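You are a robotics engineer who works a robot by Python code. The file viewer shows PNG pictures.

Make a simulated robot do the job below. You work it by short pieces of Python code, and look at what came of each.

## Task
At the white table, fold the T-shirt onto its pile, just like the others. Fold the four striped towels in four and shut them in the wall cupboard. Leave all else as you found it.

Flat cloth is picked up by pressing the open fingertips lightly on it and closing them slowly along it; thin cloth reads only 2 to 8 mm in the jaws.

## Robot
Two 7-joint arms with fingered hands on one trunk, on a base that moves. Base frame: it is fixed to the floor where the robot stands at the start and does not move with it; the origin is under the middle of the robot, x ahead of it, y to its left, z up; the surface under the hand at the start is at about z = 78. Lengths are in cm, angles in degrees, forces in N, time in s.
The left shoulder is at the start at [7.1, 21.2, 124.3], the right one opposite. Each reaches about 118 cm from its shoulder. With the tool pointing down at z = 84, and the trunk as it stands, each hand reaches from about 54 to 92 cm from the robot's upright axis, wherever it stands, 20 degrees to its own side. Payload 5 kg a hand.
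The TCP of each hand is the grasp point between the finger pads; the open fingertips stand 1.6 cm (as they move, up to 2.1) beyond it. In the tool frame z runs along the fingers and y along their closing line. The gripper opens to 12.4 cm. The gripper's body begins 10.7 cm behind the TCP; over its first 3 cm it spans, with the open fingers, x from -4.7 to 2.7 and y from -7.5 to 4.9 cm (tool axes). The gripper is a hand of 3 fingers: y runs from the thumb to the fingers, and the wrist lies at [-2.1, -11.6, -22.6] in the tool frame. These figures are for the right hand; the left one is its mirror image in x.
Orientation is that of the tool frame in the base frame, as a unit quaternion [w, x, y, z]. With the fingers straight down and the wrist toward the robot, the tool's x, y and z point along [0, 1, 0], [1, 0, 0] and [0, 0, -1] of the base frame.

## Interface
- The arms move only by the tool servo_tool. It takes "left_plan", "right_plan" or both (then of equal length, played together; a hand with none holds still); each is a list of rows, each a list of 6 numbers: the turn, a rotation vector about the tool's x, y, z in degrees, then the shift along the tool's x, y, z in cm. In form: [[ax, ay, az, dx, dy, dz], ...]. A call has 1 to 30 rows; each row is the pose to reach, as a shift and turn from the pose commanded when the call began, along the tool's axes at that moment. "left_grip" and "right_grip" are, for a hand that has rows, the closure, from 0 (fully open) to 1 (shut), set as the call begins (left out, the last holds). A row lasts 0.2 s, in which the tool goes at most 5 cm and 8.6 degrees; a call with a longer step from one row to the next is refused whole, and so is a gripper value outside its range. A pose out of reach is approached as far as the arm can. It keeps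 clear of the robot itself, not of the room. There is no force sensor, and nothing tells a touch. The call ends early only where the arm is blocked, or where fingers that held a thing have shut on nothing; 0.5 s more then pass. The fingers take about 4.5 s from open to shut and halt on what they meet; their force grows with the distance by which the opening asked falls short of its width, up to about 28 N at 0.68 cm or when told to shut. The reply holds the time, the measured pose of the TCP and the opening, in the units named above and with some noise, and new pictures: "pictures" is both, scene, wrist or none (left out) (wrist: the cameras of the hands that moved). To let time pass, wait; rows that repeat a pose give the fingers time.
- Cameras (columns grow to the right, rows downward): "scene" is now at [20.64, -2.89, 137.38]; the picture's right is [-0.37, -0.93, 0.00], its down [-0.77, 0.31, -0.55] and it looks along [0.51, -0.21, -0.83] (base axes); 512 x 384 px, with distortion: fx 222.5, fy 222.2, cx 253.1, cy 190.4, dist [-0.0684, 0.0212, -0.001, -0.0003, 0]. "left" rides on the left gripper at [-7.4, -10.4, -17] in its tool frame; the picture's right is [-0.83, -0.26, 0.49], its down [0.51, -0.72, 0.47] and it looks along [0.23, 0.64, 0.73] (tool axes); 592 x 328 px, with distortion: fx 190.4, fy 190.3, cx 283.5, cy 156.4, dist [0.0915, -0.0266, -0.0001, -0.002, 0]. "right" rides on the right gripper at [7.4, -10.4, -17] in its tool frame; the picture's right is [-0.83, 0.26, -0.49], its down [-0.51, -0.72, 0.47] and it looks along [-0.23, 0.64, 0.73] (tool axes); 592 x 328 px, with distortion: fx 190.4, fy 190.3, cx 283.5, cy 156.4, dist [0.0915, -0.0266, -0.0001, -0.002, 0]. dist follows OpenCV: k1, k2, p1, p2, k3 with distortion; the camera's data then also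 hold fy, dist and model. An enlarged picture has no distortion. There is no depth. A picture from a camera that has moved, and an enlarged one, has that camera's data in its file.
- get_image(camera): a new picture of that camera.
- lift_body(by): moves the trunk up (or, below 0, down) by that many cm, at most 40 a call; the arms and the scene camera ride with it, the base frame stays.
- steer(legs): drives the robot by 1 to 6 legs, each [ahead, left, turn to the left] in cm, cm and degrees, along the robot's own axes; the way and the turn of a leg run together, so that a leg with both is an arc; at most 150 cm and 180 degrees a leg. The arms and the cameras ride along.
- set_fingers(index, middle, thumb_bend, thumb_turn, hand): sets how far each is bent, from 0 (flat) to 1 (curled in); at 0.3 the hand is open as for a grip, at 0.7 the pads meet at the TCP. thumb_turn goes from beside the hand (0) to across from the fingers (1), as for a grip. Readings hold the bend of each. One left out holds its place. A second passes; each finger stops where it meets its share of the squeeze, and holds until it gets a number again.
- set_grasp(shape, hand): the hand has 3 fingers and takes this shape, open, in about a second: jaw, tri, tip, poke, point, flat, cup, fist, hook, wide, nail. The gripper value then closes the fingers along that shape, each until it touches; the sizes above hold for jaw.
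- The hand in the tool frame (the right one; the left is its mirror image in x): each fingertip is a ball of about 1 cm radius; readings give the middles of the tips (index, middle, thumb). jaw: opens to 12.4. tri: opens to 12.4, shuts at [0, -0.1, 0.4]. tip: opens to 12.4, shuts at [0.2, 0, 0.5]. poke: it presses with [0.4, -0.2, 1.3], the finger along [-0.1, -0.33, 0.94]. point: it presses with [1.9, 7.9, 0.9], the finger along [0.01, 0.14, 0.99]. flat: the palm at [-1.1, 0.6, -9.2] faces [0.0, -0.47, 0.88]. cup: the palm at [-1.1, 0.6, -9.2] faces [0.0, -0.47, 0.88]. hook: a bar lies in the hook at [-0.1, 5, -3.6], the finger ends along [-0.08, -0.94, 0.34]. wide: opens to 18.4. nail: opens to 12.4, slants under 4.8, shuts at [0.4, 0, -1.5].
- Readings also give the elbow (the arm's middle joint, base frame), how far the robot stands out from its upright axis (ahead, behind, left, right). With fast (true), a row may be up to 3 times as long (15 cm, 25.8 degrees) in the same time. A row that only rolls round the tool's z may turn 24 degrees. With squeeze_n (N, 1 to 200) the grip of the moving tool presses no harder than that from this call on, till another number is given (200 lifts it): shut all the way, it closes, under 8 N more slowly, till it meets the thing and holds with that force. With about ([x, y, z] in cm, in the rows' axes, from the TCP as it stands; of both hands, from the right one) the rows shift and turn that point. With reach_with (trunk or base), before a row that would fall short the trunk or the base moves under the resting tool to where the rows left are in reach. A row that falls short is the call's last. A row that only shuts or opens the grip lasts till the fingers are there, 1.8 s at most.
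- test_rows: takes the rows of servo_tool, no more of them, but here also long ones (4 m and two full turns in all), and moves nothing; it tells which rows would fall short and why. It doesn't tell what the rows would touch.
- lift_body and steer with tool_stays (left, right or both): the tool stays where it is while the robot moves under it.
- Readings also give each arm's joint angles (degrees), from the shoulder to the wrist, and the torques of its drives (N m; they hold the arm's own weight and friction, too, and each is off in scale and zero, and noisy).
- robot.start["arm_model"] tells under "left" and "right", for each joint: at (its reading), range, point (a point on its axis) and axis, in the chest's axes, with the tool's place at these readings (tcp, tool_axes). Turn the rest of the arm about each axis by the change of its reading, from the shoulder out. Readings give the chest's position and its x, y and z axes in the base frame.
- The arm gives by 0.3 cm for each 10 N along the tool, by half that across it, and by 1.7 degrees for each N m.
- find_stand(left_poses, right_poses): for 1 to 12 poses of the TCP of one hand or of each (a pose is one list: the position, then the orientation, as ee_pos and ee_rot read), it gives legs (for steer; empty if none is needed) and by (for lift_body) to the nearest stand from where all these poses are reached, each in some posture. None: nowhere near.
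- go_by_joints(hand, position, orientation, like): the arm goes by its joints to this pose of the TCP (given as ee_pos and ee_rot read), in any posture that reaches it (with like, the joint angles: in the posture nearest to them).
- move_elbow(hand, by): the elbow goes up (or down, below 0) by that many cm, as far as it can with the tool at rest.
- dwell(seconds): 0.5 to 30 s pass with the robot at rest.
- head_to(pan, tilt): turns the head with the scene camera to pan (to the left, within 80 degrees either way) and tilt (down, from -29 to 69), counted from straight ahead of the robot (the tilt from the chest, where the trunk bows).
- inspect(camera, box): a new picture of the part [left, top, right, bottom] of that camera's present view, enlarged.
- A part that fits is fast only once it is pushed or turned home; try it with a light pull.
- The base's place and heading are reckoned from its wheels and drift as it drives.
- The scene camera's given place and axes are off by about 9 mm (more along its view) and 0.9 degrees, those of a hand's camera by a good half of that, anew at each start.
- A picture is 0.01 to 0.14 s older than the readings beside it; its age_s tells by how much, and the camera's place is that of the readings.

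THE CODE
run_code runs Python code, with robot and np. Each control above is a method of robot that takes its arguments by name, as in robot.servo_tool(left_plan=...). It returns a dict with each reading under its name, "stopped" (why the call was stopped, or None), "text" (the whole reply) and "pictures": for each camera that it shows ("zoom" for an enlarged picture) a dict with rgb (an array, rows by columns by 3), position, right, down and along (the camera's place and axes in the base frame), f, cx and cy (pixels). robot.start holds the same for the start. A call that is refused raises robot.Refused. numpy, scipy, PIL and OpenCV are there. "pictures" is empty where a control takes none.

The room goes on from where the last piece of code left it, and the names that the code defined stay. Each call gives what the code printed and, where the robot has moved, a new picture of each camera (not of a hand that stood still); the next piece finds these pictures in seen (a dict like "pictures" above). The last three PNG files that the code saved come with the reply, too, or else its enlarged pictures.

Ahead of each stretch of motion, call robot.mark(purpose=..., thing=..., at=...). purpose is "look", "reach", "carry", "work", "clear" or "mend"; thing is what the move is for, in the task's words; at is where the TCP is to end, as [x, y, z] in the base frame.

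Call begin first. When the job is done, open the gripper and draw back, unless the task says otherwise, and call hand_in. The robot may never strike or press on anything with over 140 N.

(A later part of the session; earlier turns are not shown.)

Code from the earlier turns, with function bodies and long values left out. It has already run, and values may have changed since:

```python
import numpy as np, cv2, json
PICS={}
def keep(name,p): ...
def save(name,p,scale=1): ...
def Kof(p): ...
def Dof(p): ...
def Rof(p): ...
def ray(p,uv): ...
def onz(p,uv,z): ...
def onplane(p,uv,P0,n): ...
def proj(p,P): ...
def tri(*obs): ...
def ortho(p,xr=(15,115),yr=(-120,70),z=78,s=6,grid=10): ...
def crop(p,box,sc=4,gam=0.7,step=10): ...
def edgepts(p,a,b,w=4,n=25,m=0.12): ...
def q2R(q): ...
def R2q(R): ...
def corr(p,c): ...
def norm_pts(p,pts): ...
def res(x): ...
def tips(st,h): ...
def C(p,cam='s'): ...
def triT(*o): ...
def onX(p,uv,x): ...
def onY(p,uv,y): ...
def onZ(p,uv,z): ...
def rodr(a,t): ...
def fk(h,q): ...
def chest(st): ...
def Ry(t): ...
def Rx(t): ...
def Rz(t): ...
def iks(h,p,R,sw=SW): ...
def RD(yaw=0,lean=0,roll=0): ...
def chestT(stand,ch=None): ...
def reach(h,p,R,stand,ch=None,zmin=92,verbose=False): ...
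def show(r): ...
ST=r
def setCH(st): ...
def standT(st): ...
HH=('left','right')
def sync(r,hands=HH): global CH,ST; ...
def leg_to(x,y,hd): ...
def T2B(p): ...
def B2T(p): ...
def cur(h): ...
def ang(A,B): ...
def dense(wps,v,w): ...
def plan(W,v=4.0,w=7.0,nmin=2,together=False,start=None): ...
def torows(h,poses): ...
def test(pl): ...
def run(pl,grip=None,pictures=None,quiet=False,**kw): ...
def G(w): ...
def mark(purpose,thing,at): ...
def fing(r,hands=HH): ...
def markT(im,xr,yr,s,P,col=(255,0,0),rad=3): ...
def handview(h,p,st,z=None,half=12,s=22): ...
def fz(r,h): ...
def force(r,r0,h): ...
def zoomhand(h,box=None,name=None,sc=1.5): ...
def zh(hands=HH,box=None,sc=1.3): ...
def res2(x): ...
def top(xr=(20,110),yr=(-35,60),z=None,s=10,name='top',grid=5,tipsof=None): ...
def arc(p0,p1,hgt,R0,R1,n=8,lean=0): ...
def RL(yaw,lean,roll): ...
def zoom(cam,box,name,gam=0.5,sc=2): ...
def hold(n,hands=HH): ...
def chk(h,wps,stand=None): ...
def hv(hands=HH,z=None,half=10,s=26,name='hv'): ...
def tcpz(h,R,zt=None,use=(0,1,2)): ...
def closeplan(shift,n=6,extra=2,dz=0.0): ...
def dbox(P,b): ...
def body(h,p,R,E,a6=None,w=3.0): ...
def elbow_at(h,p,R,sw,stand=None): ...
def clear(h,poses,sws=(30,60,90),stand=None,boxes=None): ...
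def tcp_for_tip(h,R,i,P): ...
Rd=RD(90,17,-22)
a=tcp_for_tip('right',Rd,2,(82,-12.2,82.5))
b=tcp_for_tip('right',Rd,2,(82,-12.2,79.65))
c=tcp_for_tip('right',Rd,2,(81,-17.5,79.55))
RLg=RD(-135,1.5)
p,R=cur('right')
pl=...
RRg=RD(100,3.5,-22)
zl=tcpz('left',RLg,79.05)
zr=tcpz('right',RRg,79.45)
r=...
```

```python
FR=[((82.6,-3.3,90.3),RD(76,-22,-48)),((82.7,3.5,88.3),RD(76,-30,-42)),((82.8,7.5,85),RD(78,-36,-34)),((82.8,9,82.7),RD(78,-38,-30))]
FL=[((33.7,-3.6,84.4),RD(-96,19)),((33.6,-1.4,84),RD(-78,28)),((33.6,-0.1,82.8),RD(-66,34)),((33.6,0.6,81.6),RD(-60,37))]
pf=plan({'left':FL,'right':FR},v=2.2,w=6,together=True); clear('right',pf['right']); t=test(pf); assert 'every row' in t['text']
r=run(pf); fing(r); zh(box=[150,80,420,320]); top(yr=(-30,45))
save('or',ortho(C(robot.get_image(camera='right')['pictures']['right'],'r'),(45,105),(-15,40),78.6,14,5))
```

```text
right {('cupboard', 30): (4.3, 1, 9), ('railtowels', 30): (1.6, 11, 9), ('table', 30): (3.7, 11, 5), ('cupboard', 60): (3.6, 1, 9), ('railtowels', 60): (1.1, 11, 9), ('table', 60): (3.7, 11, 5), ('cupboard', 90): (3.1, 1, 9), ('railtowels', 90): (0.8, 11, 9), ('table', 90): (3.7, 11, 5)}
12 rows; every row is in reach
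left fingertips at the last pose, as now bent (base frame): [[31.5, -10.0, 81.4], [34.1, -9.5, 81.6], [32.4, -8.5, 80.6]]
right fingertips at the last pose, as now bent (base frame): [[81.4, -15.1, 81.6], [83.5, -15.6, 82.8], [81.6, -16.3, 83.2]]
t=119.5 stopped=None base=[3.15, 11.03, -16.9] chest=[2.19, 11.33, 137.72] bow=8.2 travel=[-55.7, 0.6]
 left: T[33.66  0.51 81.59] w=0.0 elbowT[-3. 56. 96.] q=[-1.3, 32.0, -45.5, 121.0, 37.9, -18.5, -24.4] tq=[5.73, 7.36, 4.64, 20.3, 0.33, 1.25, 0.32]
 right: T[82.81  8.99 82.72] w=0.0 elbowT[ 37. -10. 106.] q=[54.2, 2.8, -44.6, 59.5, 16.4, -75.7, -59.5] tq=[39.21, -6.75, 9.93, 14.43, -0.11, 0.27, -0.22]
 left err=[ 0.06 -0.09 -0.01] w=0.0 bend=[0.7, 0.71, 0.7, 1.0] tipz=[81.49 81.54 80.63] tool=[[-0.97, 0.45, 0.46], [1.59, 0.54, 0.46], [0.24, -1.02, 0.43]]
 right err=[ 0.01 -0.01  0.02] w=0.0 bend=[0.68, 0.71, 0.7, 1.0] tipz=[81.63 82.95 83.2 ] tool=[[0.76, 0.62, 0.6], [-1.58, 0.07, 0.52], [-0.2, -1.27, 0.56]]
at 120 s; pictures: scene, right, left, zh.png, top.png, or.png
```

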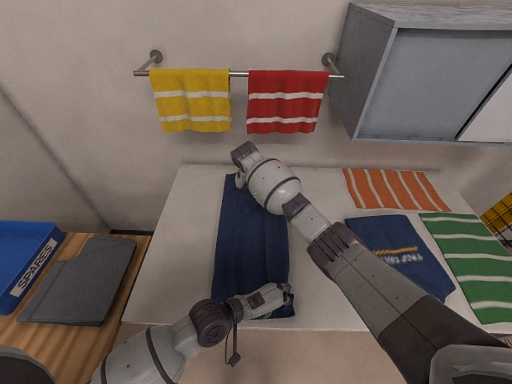

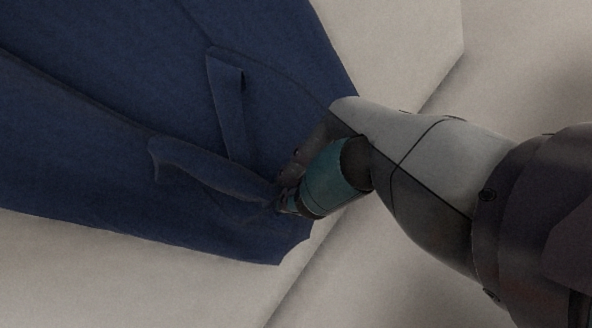

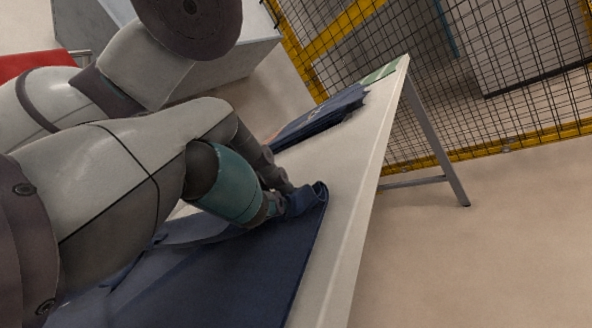

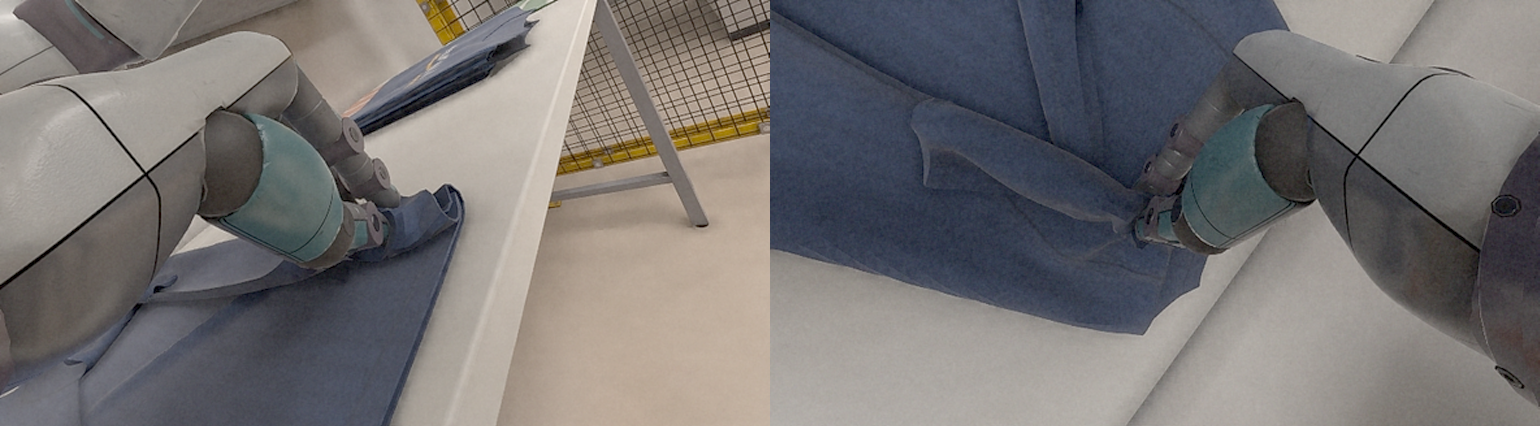

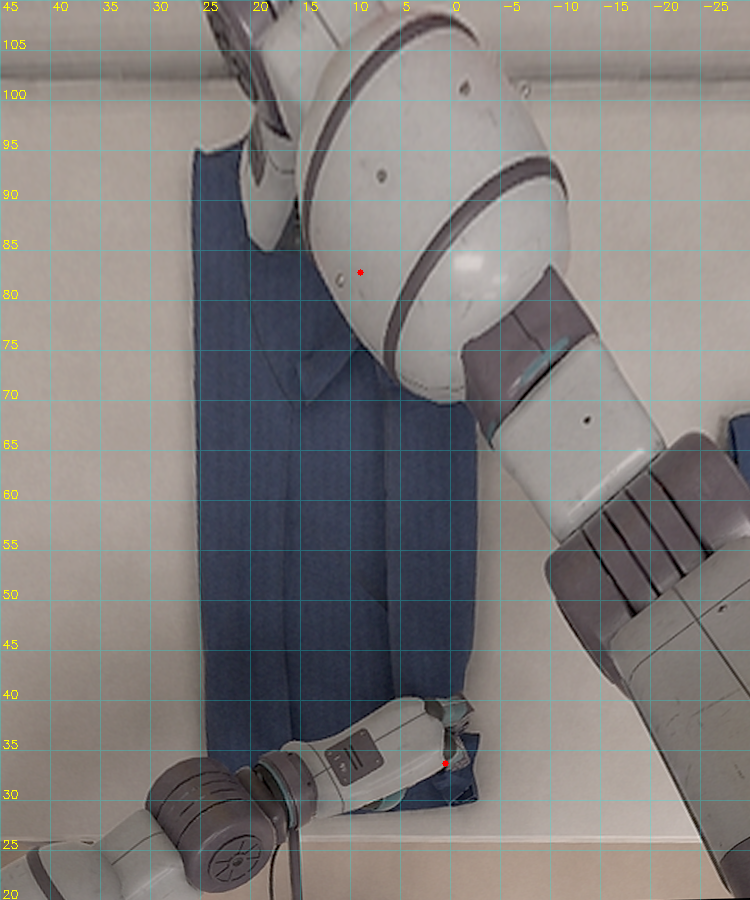

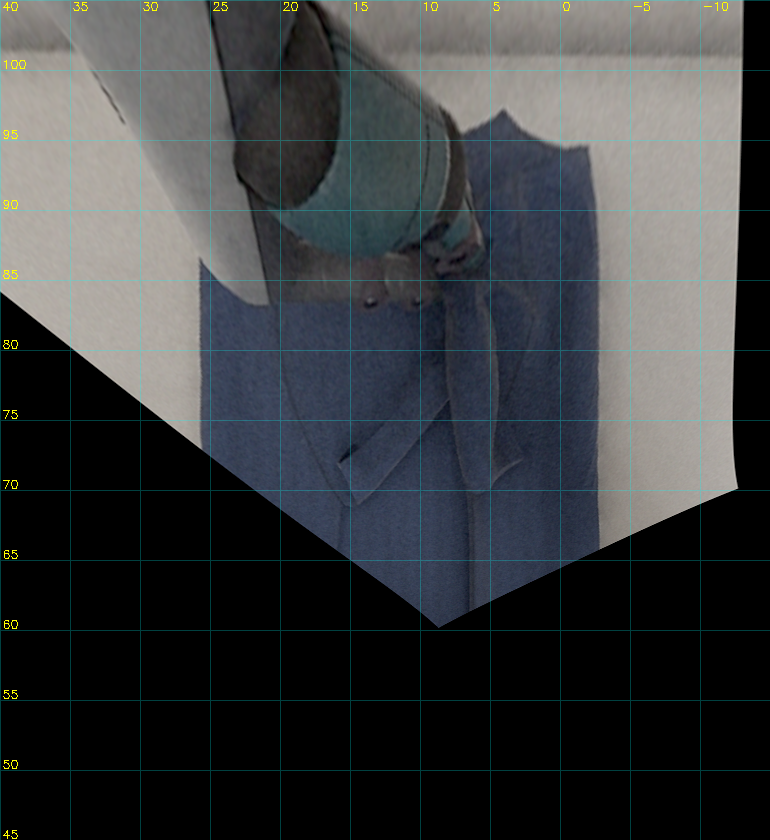

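```python
mark('clear','T-shirt',(60,-14,90))
pl=plan({'left':[((33.3,0.0,82.0),RD(-60,37))],'right':[((82.8,9.2,82.9),RD(78,-38,-30))]},v=0.2,together=True,nmin=9)
pl2=plan({'left':[((33.6,2.5,85),RD(-60,34)),((42,17,89),RD(-45,20)),((58,29,89),RD(-30,10))],'right':[((82.3,10.5,85.5),RD(76,-33,-32)),((77,3,89),RD(55,-8,-25)),((64,-9,89),RD(30,10))]},v=4,together=True)
pl={h:pl[h]+pl2[h] for h in HH}; clear('right',pl['right']); assert 'every row' in test(pl)['text']
r=run(pl,grip={'left':G(4.8),'right':G(4.8)}); fing(r); top(yr=(-30,45)); zoom('scene',[200,160,310,330],'z1');
```

```text
right {('railtowels', 30): (1.5, 8, 9), ('table', 30): (3.7, 0, 5), ('cupboard', 60): (5.5, 18, 9), ('railtowels', 60): (1.0, 7, 9), ('table', 60): (3.7, 0, 5), ('cupboard', 90): (4.6, 14, 12), ('railtowels', 90): (0.8, 8, 9), ('table', 90): (3.7, 0, 5)}
22 rows; every row is in reach
left fingertips at the last pose, as now bent (base frame): [[63.5, 10.0, 88.6], [65.4, 11.7, 88.6], [63.5, 11.9, 88.4]]
right fingertips at the last pose, as now bent (base frame): [[59.1, -25.9, 88.5], [59.4, -28.5, 88.6], [57.6, -27.4, 88.3]]
t=125.6 stopped=None base=[3.15, 11.04, -16.9] chest=[2.24, 11.37, 137.7] bow=8.2 travel=[-55.7, 0.6]
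 left: T[57.96 28.93 88.96] w=4.89 elbowT[ 8. 58. 97.] q=[13.3, 33.5, -16.8, 118.4, 35.7, -62.4, 0.2] tq=[19.99, 15.05, 10.52, 18.25, 0.0, 1.33, 0.36]
 right: T[63.98 -9.01 88.92] w=4.68 elbowT[ 11. -29.  95.] q=[17.4, 24.7, -8.9, 109.6, 38.3, -67.0, -13.0] tq=[19.88, 10.97, 9.07, 14.22, 0.89, 0.89, -0.05]
 left err=[-0.04 -0.07 -0.04] w=4.89 bend=[0.55, 0.55, 0.54, 1.0] tipz=[89.03 89.04 88.04] tool=[[-0.75, 3.46, 0.53], [1.62, 3.35, 0.5], [0.03, -3.48, 0.33]]
 right err=[-0.02 -0.01 -0.08] w=4.68 bend=[0.54, 0.54, 0.55, 1.0] tipz=[89.01 88.99 87.94] tool=[[0.85, 3.43, 0.51], [-1.53, 3.41, 0.53], [0.05, -3.48, 0.38]]
at 126 s; pictures: scene, right, left, top.png, z1.png
```

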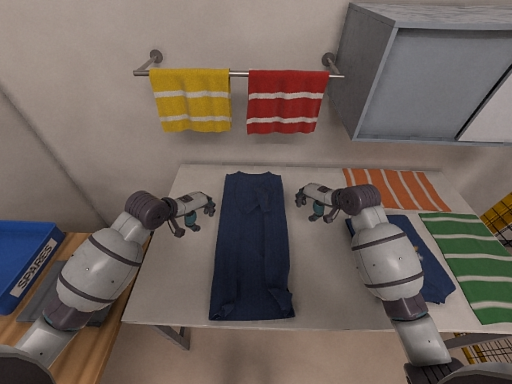

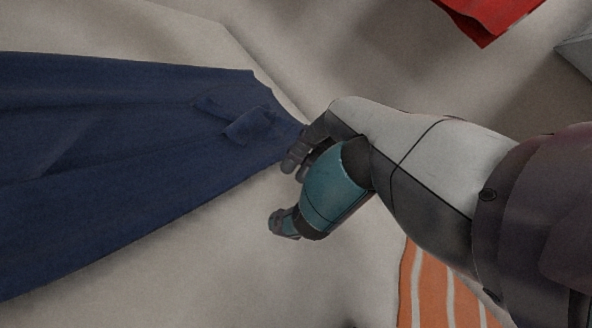

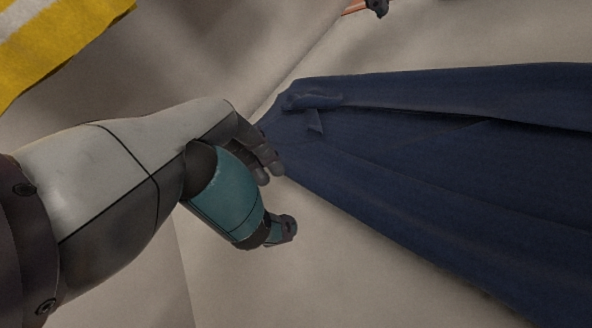

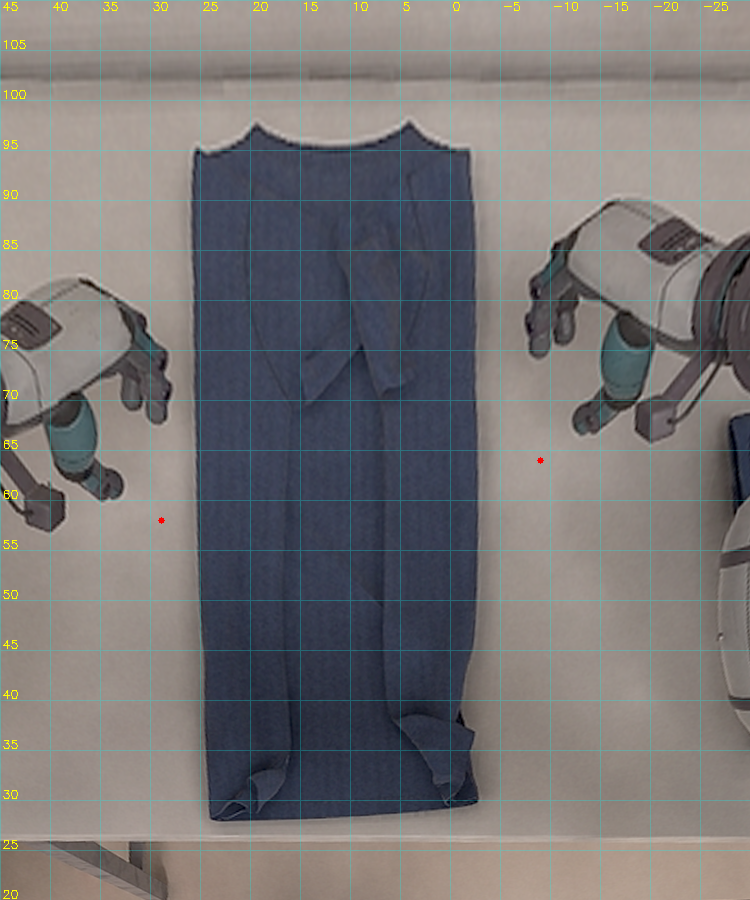

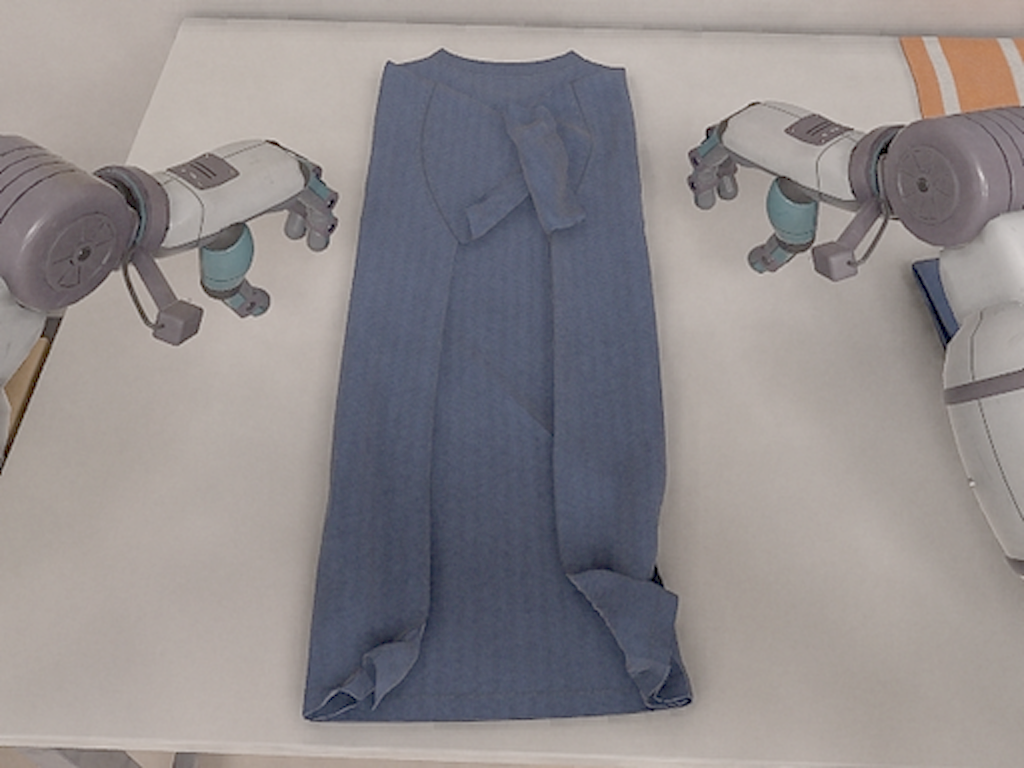

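```python
Rg=RD(0,1.5)
gL=np.array([90.2,23.0]); gR=np.array([90.2,0.9])
WL=[((78,25,84.5),RD(-8,8)),((*gL,81.8),Rg)]
WR=[((80,-2,84.5),RD(8,8)),((*gR,82.0),Rg)]
pl=plan({'left':WL,'right':WR},v=4,together=True); clear('left',pl['left']); clear('right',pl['right']); assert 'every row' in test(pl)['text']
mark('reach','T-shirt',(*gL,79.9))
r=run(pl,grip={'left':G(5.0),'right':G(5.0)}); fing(r); hv(z=78.7)
```

```text
left {('railtowels', 30): (0.3, 9, 7), ('railtowels', 60): (-0.3, 9, 7), ('railtowels', 90): (-0.8, 9, 7)}
right {('railtowels', 30): (0.1, 9, 9), ('cupboard', 60): (5.0, 9, 12), ('railtowels', 60): (-0.5, 9, 9), ('cupboard', 90): (1.5, 8, 12), ('railtowels', 90): (-1.0, 9, 9)}
10 rows; every row is in reach
left fingertips at the last pose, as now bent (base frame): [[96.1, -5.7, 81.4], [96.7, -3.4, 81.4], [89.7, -2.9, 81.3]]
right fingertips at the last pose, as now bent (base frame): [[90.2, -25.2, 81.6], [89.5, -27.6, 81.6], [83.3, -24.1, 81.5]]
t=128.2 stopped=None base=[3.14, 11.04, -16.9] chest=[2.14, 11.39, 137.67] bow=8.2 travel=[-55.7, 0.6]
 left: T[90.15 22.91 81.8 ] w=5.04 elbowT[ 36.  38. 105.] q=[51.0, 8.3, -28.5, 56.8, 11.0, -57.1, 22.5] tq=[41.21, 1.8, 7.03, 19.93, -0.41, 1.29, 0.24]
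 right: T[90.14  0.92 82.  ] w=4.92 elbowT[ 36. -15. 105.] q=[51.9, 8.5, -31.3, 56.5, 12.1, -56.8, 24.0] tq=[41.64, -2.08, 8.02, 16.26, 0.08, 0.82, -0.15]
 left err=[-0.05 -0.09  0.  ] w=5.04 bend=[0.54, 0.54, 0.54, 1.0] tipz=[81.39 81.45 81.35] tool=[[-0.8, 3.5, 0.51], [1.59, 3.48, 0.45], [-0.02, -3.66, 0.34]]
 right err=[-0.06  0.02  0.  ] w=4.92 bend=[0.54, 0.54, 0.55, 1.0] tipz=[81.7  81.53 81.49] tool=[[0.84, 3.46, 0.41], [-1.6, 3.49, 0.57], [0.01, -3.58, 0.4]]
at 128 s; pictures: scene, right, left, hv.png
```

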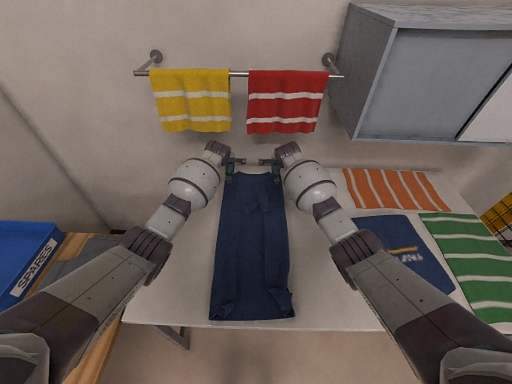

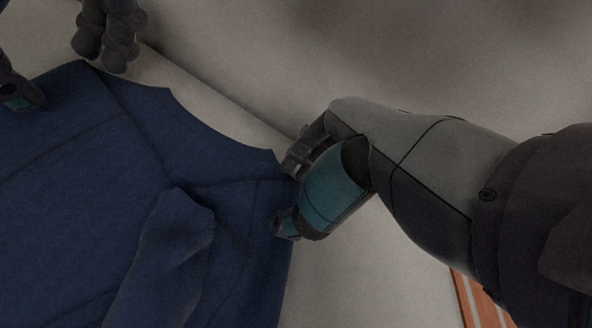

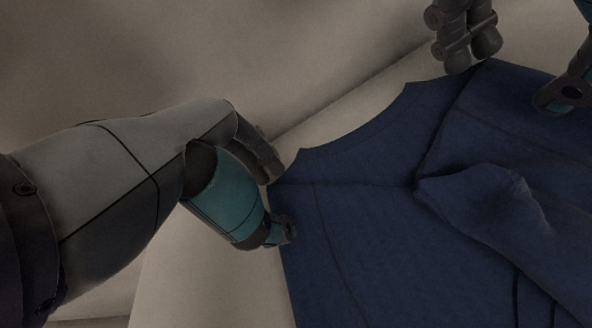

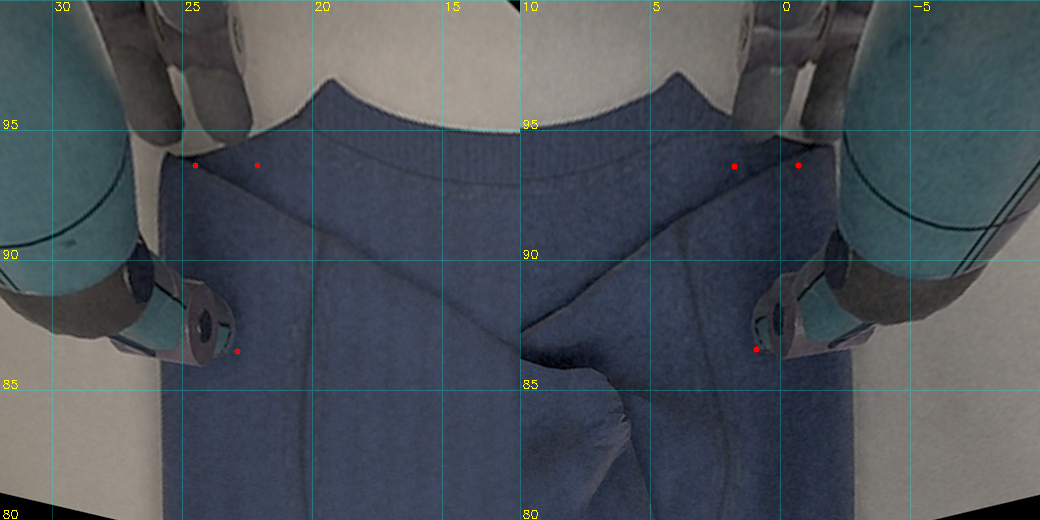

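```python
zl=tcpz('left',Rg,79.25); zr=tcpz('right',Rg,79.5)
r=run(plan({'left':[((89.6,23.1,zl),Rg)],'right':[((89.6,0.5,zr),Rg)]},v=1.0,nmin=3),quiet=True); fing(r)
r=run(hold(11),grip={'left':1,'right':1},quiet=True); fing(r); save('zh0',np.hstack([zoomhand(h,None,sc=1.3) for h in HH]))
top(yr=(-20,40),s=8)
```

```text
tip heights [-0.42 -0.36 -0.44]
  tip heights [-0.32 -0.48 -0.49]
 left err=[-0.01 -0.1   0.36] w=5.01 bend=[0.54, 0.54, 0.54, 1.0] tipz=[79.61 79.67 79.66] tool=[[-0.8, 3.5, 0.51], [1.59, 3.48, 0.45], [-0.02, -3.47, 0.3]]
 right err=[0.01 0.05 0.23] w=4.92 bend=[0.54, 0.54, 0.54, 1.0] tipz=[79.91 79.74 79.7 ] tool=[[0.84, 3.46, 0.41], [-1.6, 3.49, 0.57], [0.02, -3.5, 0.42]]
 left err=[-0.03 -0.13  0.38] w=0.0 bend=[0.7, 0.71, 0.66, 1.0] tipz=[79.54 79.6  79.71] tool=[[-0.76, 0.54, 0.54], [1.83, 0.23, 0.46], [0.14, -1.64, 0.31]]
 right err=[0.05 0.03 0.37] w=0.0 bend=[0.7, 0.72, 0.68, 1.0] tipz=[79.9  79.97 79.98] tool=[[0.81, 0.37, 0.48], [-1.81, 0.1, 0.39], [0.06, -1.61, 0.33]]
at 135 s; pictures: scene, right, left, zh0.png, top.png
```

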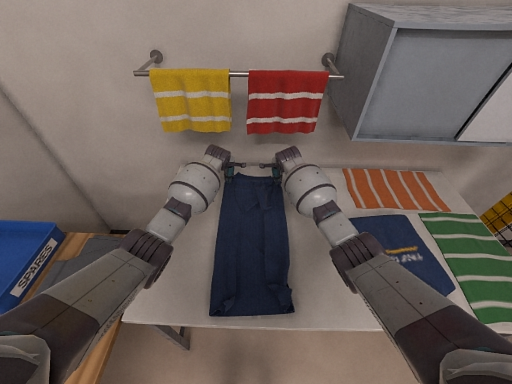

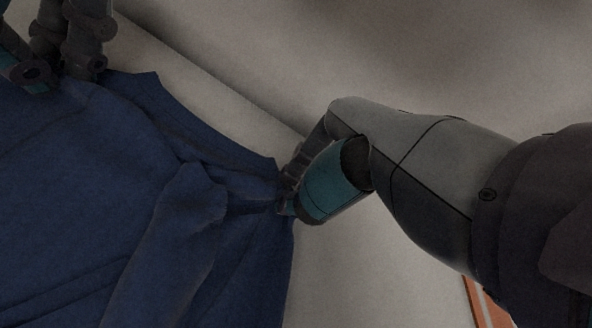

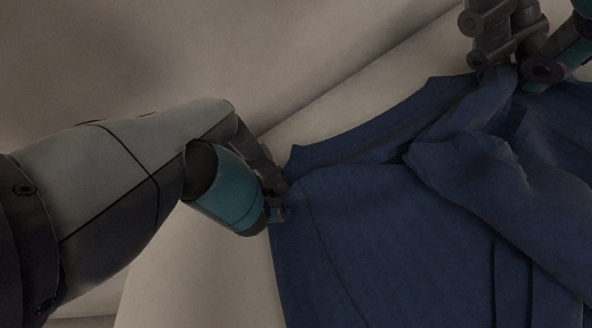

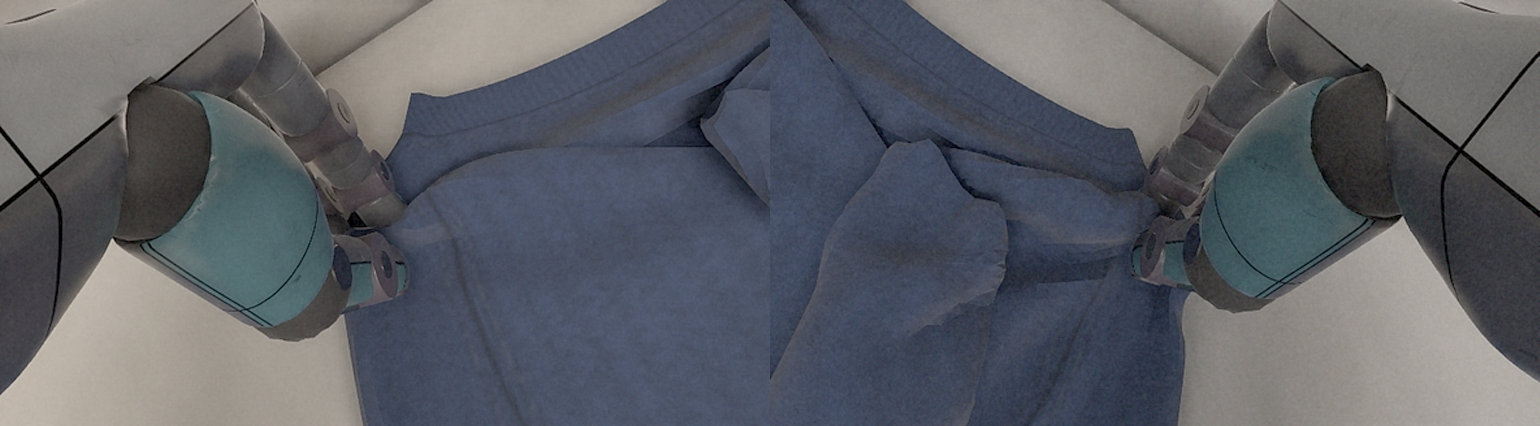

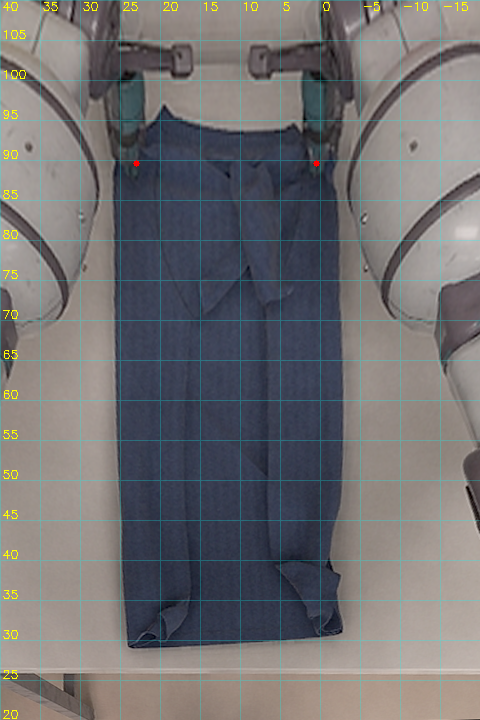

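```python
def both(seq,yl,yr,yaw=0):
    return {'left':[((x,yl,z),RD(-yaw,ln)) for x,z,ln in seq],'right':[((x,yr,z),RD(yaw,ln)) for x,z,ln in seq]}
seq=[(88.8,82.5,10),(86.4,88,22),(82,95.3,34),(75.4,101,40)]
pl=plan(both(seq,23.2,0.4),v=2.5,w=6,together=True); clear('left',pl['left']); clear('right',pl['right']); assert 'every row' in test(pl)['text']
mark('work','T-shirt',(37,22.5,82.5))
r=run(pl); fing(r); zh(box=[150,80,420,328])
```

```text
left {('railtowels', 30): (2.0, 8, 5), ('table', 30): (5.3, 0, 6), ('railtowels', 60): (2.0, 8, 5), ('table', 60): (5.3, 0, 6), ('railtowels', 90): (1.5, 0, 7), ('table', 90): (5.3, 0, 6)}
right {('railtowels', 30): (2.0, 8, 5), ('table', 30): (5.5, 0, 6), ('railtowels', 60): (1.8, 0, 9), ('table', 60): (5.5, 0, 6), ('cupboard', 90): (2.8, 0, 12), ('railtowels', 90): (1.3, 0, 9), ('table', 90): (5.5, 0, 6)}
12 rows; every row is in reach
left fingertips at the last pose, as now bent (base frame): [[79.3, -0.5, 100.9], [79.8, 2.1, 100.7], [77.8, 0.9, 99.7]]
right fingertips at the last pose, as now bent (base frame): [[73.2, -20.7, 100.9], [72.1, -23.1, 100.8], [71.4, -21.0, 99.7]]
t=137.9 stopped=None base=[3.15, 11.04, -16.9] chest=[2.29, 11.36, 137.67] bow=8.3 travel=[-55.7, 0.6]
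 left: T[ 75.42  23.15 101.07] w=0.0 elbowT[17. 47. 94.] q=[24.4, 18.6, -25.0, 111.1, -17.4, -50.7, 39.1] tq=[25.93, 6.04, 7.27, 19.28, -0.98, 1.22, 0.29]
 right: T[ 75.42   0.35 101.03] w=0.0 elbowT[ 17. -23.  94.] q=[24.9, 18.3, -25.8, 110.8, -17.3, -51.0, 39.5] tq=[24.48, 2.76, 8.24, 15.23, -0.6, 0.92, -0.07]
 left err=[ 0.02 -0.05  0.07] w=0.0 bend=[0.69, 0.72, 0.67, 1.0] tipz=[101.09 100.7   99.81] tool=[[-0.76, 0.71, 0.57], [1.65, -0.04, 0.46], [-0.03, -1.52, 0.37]]
 right err=[ 0.02 -0.05  0.03] w=0.0 bend=[0.7, 0.71, 0.68, 1.0] tipz=[100.93 100.62  99.74] tool=[[0.8, 0.42, 0.48], [-1.79, 0.03, 0.55], [0.05, -1.54, 0.39]]
at 138 s; pictures: scene, right, left, zh.png
```

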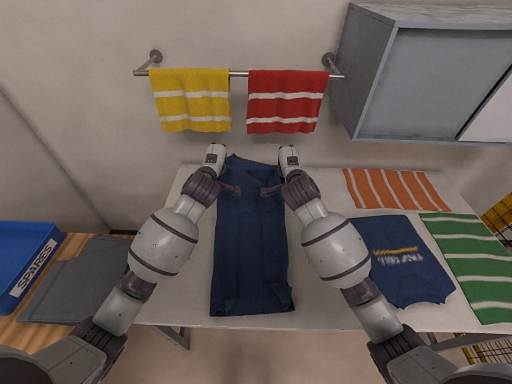

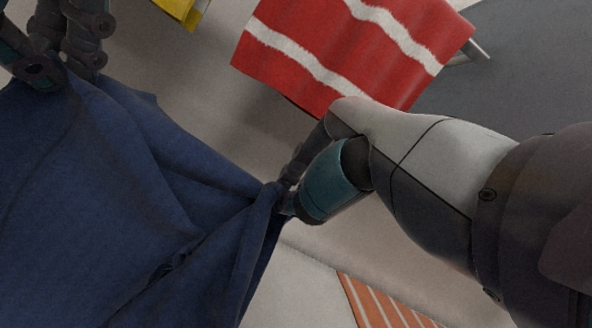

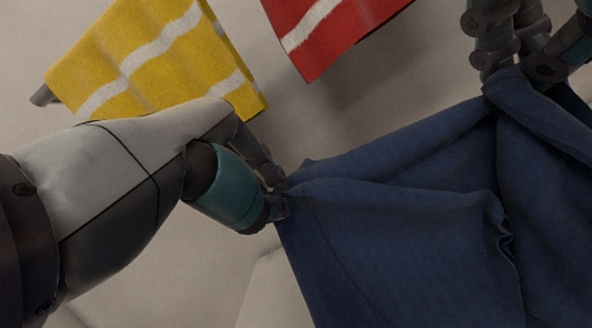

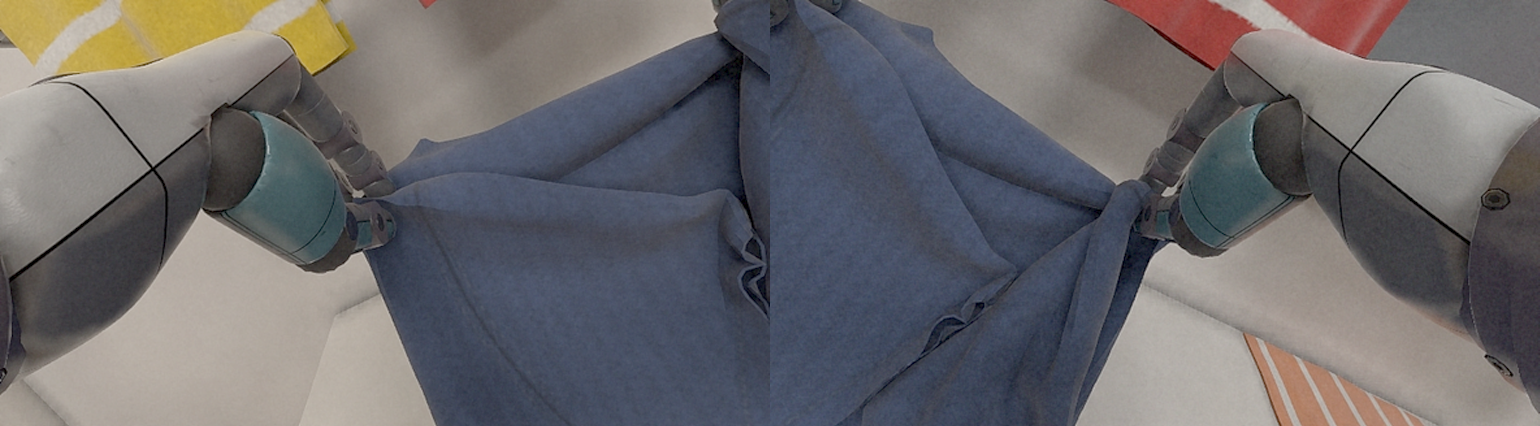

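```python
r=robot.steer(legs=[[-24,0,0]]); sync(r); show(r); print(standT(r))
seq=[(44.5,95.5,42),(40.3,88.5,44),(38.3,83.3,45)]
pl=plan(both(seq,22.3,-0.4),v=3,w=6,together=True); assert 'every row' in test(pl)['text']
r=run(pl); fing(r); zh(box=[150,60,450,328]); top(xr=(20,75),yr=(-70,35),z=79.3,s=11)
```

```text
t=141.0 stopped=None base=[-18.82, 17.71, -16.8] chest=[-19.78, 17.88, 137.67] bow=8.3 travel=[-55.7, 0.6]
 left: T[ 52.39  23.24 100.92] w=0.0 elbowT[-6. 46. 94.] q=[24.4, 18.6, -25.0, 111.1, -17.4, -50.7, 39.1] tq=[25.85, 6.23, 8.32, 18.99, -1.13, 1.4, 0.23]
 right: T[ 52.46   0.46 100.85] w=0.0 elbowT[ -6. -23.  94.] q=[24.8, 18.2, -25.8, 110.7, -17.7, -50.6, 39.7] tq=[23.85, 3.41, 7.93, 16.59, -0.78, 0.99, -0.03]
(np.float64(-23.115374159527224), np.float64(11.554911400138948), np.float64(-0.10000000000000142))
9 rows; every row is in reach
left fingertips at the last pose, as now bent (base frame): [[43.7, 9.4, 83.4], [43.9, 11.9, 83.2], [42.3, 10.7, 82.1]]
right fingertips at the last pose, as now bent (base frame): [[37.5, -10.5, 83.4], [36.5, -13.2, 83.2], [35.9, -11.0, 82.2]]
t=144.1 stopped=None base=[-18.83, 17.71, -16.8] chest=[-19.83, 17.89, 137.65] bow=8.4 travel=[-55.7, 0.6]
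 left: T[38.36 22.36 83.31] w=0.0 elbowT[-27.  42.  90.] q=[-1.2, 12.4, -20.7, 109.0, -51.7, -27.3, 60.6] tq=[11.63, 3.71, 2.52, 21.49, -0.76, 0.63, 0.35]
 right: T[38.42 -0.3  83.45] w=0.0 elbowT[-27. -18.  90.] q=[-1.7, 11.9, -19.0, 109.2, -49.5, -25.6, 57.7] tq=[9.15, 1.8, 4.37, 18.2, -0.23, 0.49, -0.05]
 left err=[0.06 0.06 0.01] w=0.0 bend=[0.69, 0.72, 0.67, 1.0] tipz=[83.41 83.13 82.2 ] tool=[[-0.76, 0.71, 0.57], [1.68, 0.11, 0.36], [-0.02, -1.36, 0.22]]
 right err=[0.12 0.1  0.15] w=0.0 bend=[0.7, 0.71, 0.68, 1.0] tipz=[83.5  83.08 82.17] tool=[[1.14, 0.54, 0.47], [-1.79, 0.03, 0.55], [0.05, -1.44, 0.38]]
at 144 s; pictures: scene, right, left, zh.png, top.png
```

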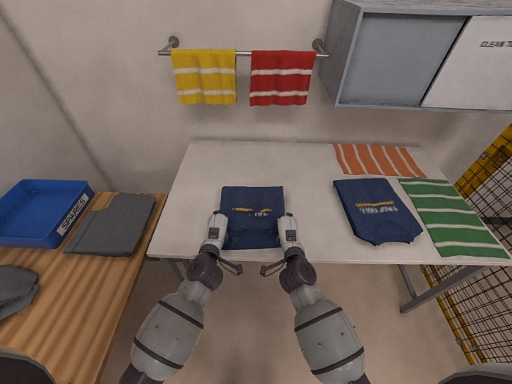

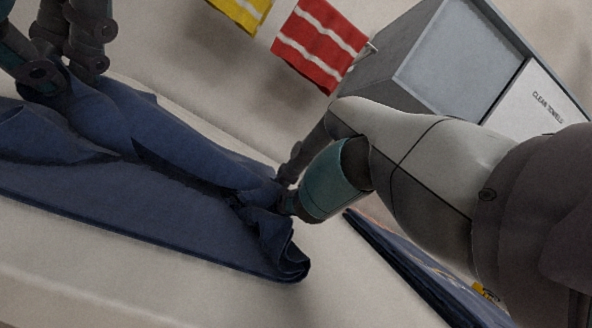

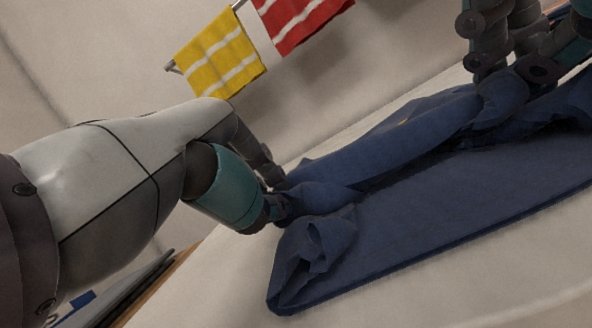

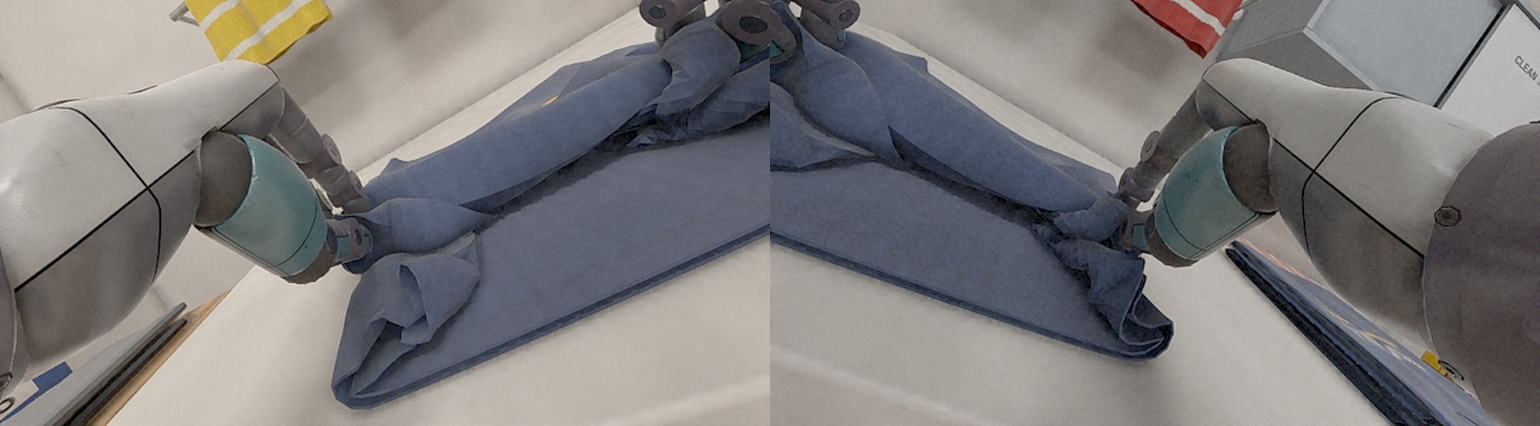

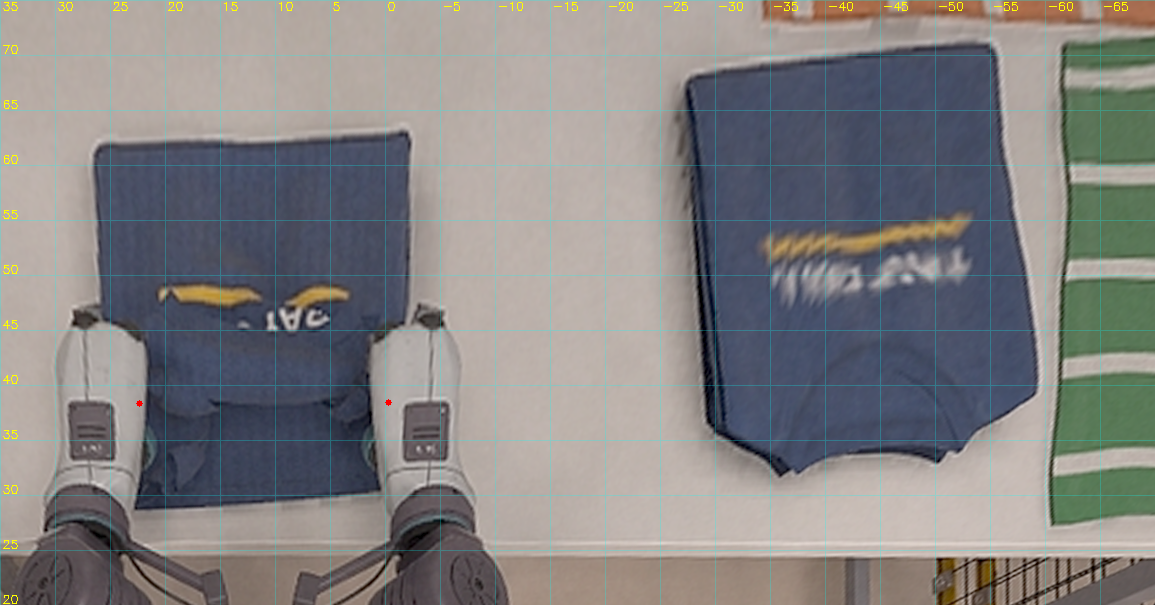

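```python
pl=plan({'left':[((37.0,22.3,82.8),RD(0,45))],'right':[((37.2,-0.5,83.0),RD(0,45))]},v=0.8,together=True,nmin=3)
r=run(pl,quiet=True)
mark('clear','T-shirt',(48,30,91))
pl2=plan({'left':[((35.5,22.5,86),RD(0,42)),((46,31,91),RD(-10,20))],'right':[((35.7,-0.7,86.2),RD(0,42)),((46,-9,91),RD(10,20))]},v=3.5,together=True)
pl={h:hold(7)[h]+pl2[h] for h in HH}; assert 'every row' in test(pl)['text']
r=run(pl,grip={'left':G(4),'right':G(4)}); fing(r); zh(box=[100,20,500,328]); top(xr=(20,75),yr=(-15,40),z=79.3,s=16)
```

```text
15 rows; every row is in reach
left fingertips at the last pose, as now bent (base frame): [[53.4, 15.4, 90.7], [53.9, 18.0, 90.7], [51.9, 17.1, 90.3]]
right fingertips at the last pose, as now bent (base frame): [[42.3, -20.8, 90.9], [41.5, -23.6, 90.7], [40.3, -21.6, 90.3]]
t=151.1 stopped=None base=[-18.83, 17.71, -16.8] chest=[-19.87, 17.92, 137.68] bow=8.3 travel=[-55.7, 0.6]
 left: T[45.94 31.02 91.04] w=4.05 elbowT[ -8.  61. 101.] q=[24.8, 38.5, -30.3, 110.9, 13.3, -52.4, 34.6] tq=[23.16, 16.25, 13.34, 16.58, -0.76, 1.27, 0.39]
 right: T[46.1  -8.98 91.14] w=4.11 elbowT[ -8. -38. 101.] q=[24.8, 38.9, -29.8, 110.6, 14.4, -52.2, 33.5] tq=[22.97, 13.59, 12.9, 13.32, -0.26, 1.0, -0.06]
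 left err=[-0.06  0.02  0.04] w=4.05 bend=[0.57, 0.57, 0.57, 1.0] tipz=[91.61 91.61 89.61] tool=[[-0.82, 3.09, 0.53], [1.57, 3.06, 0.51], [0.08, -3.07, 0.4]]
 right err=[0.1  0.02 0.14] w=4.11 bend=[0.57, 0.57, 0.57, 1.0] tipz=[91.67 91.85 89.74] tool=[[0.75, 2.98, 0.51], [-1.62, 3.08, 0.36], [-0.04, -3.16, 0.35]]
at 151 s; pictures: scene, right, left, zh.png, top.png
```

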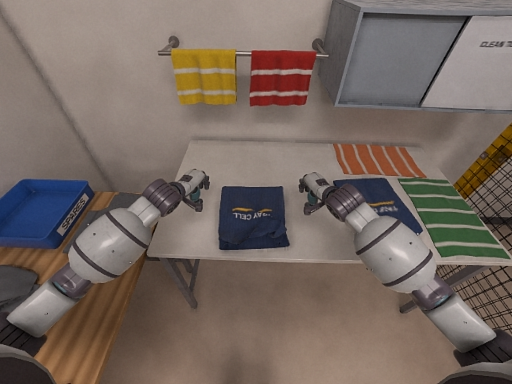

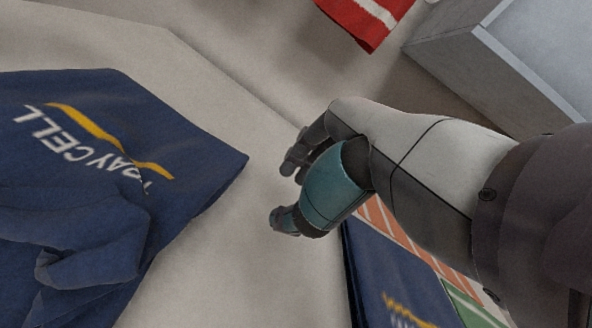

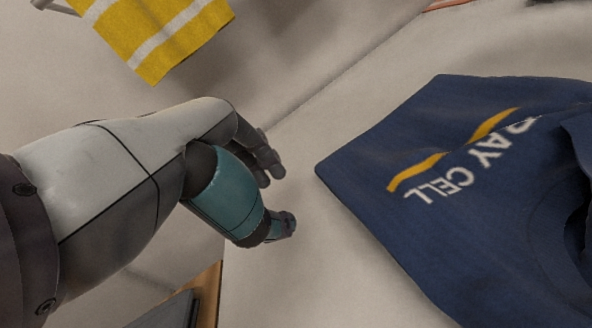

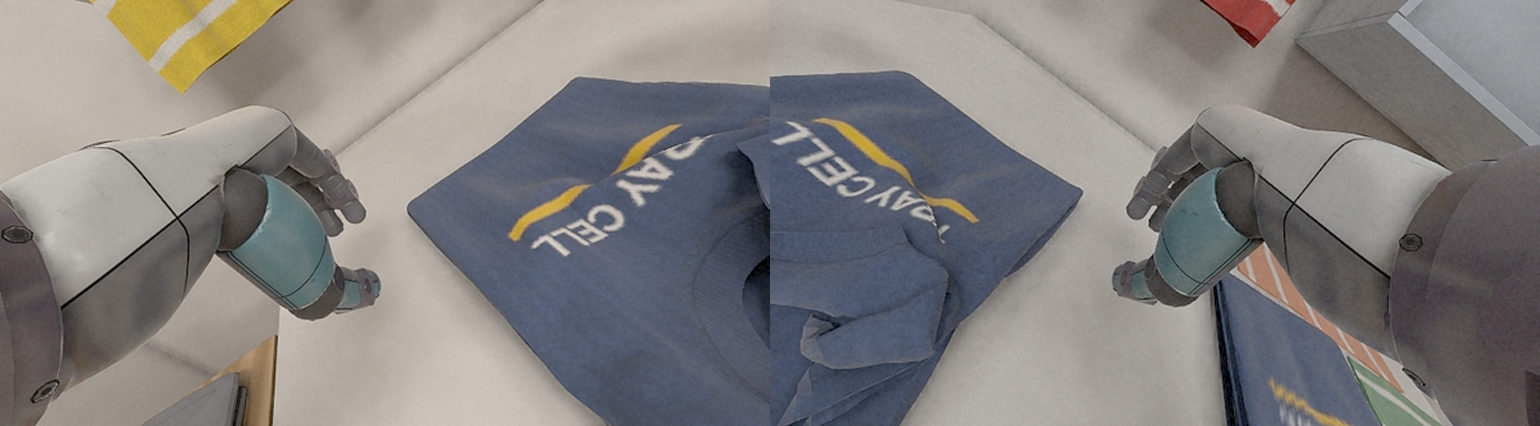

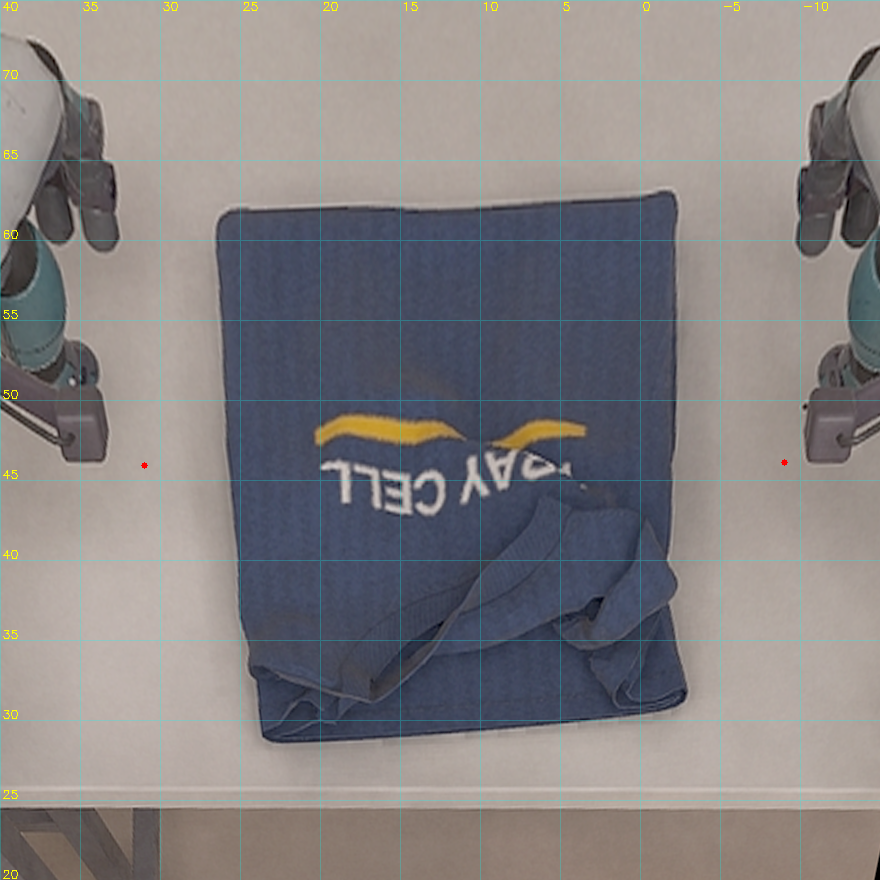

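```python
keep('s8',robot.get_image(camera='scene')['pictures']['scene']); S8=C(PICS['s8'])
z1=zoom('scene',[400,190,512,384],'z1',gam=0.7)
S0,S1,S2,S3,S4=[C(PICS[k]) for k in ['s0','s1','s2','s3','s4']]
for uv in [(440,300),(457,330),(480,368)]: print('fence foot',onZ(S8,uv,5))
print('post',onX(S2,(312,200),100),onX(S2,(327,30),100))
print('sign',triT((S2,(431,216)),(C(PICS['s2']),(431,216.1))) if 0 else '')
ZP=C(PICS['zp']); ZW=C(PICS['z_tow']); save('zw',crop(PICS['z_tow'],(0,0,512,384),2,gam=0.55,step=20))
print('pile collar tip',triT((ZP,(238,358.5)),(S8,(375.5,245))))
z2=zoom('right',[330,190,470,328],'z2',gam=0.55)
```

```text
fence foot [  35.44 -112.98    5.  ]
fence foot [  18.21 -113.9     5.  ]
fence foot [   0.59 -115.12    5.  ]
post [ 100.   -147.22   78.27] [ 100.   -141.98  190.74]
sign 
pile collar tip (array([ 31.2, -35.7,  81.2]), [0.4, 0.4])
at 151 s; pictures: z1.png, zw.png, z2.png
```

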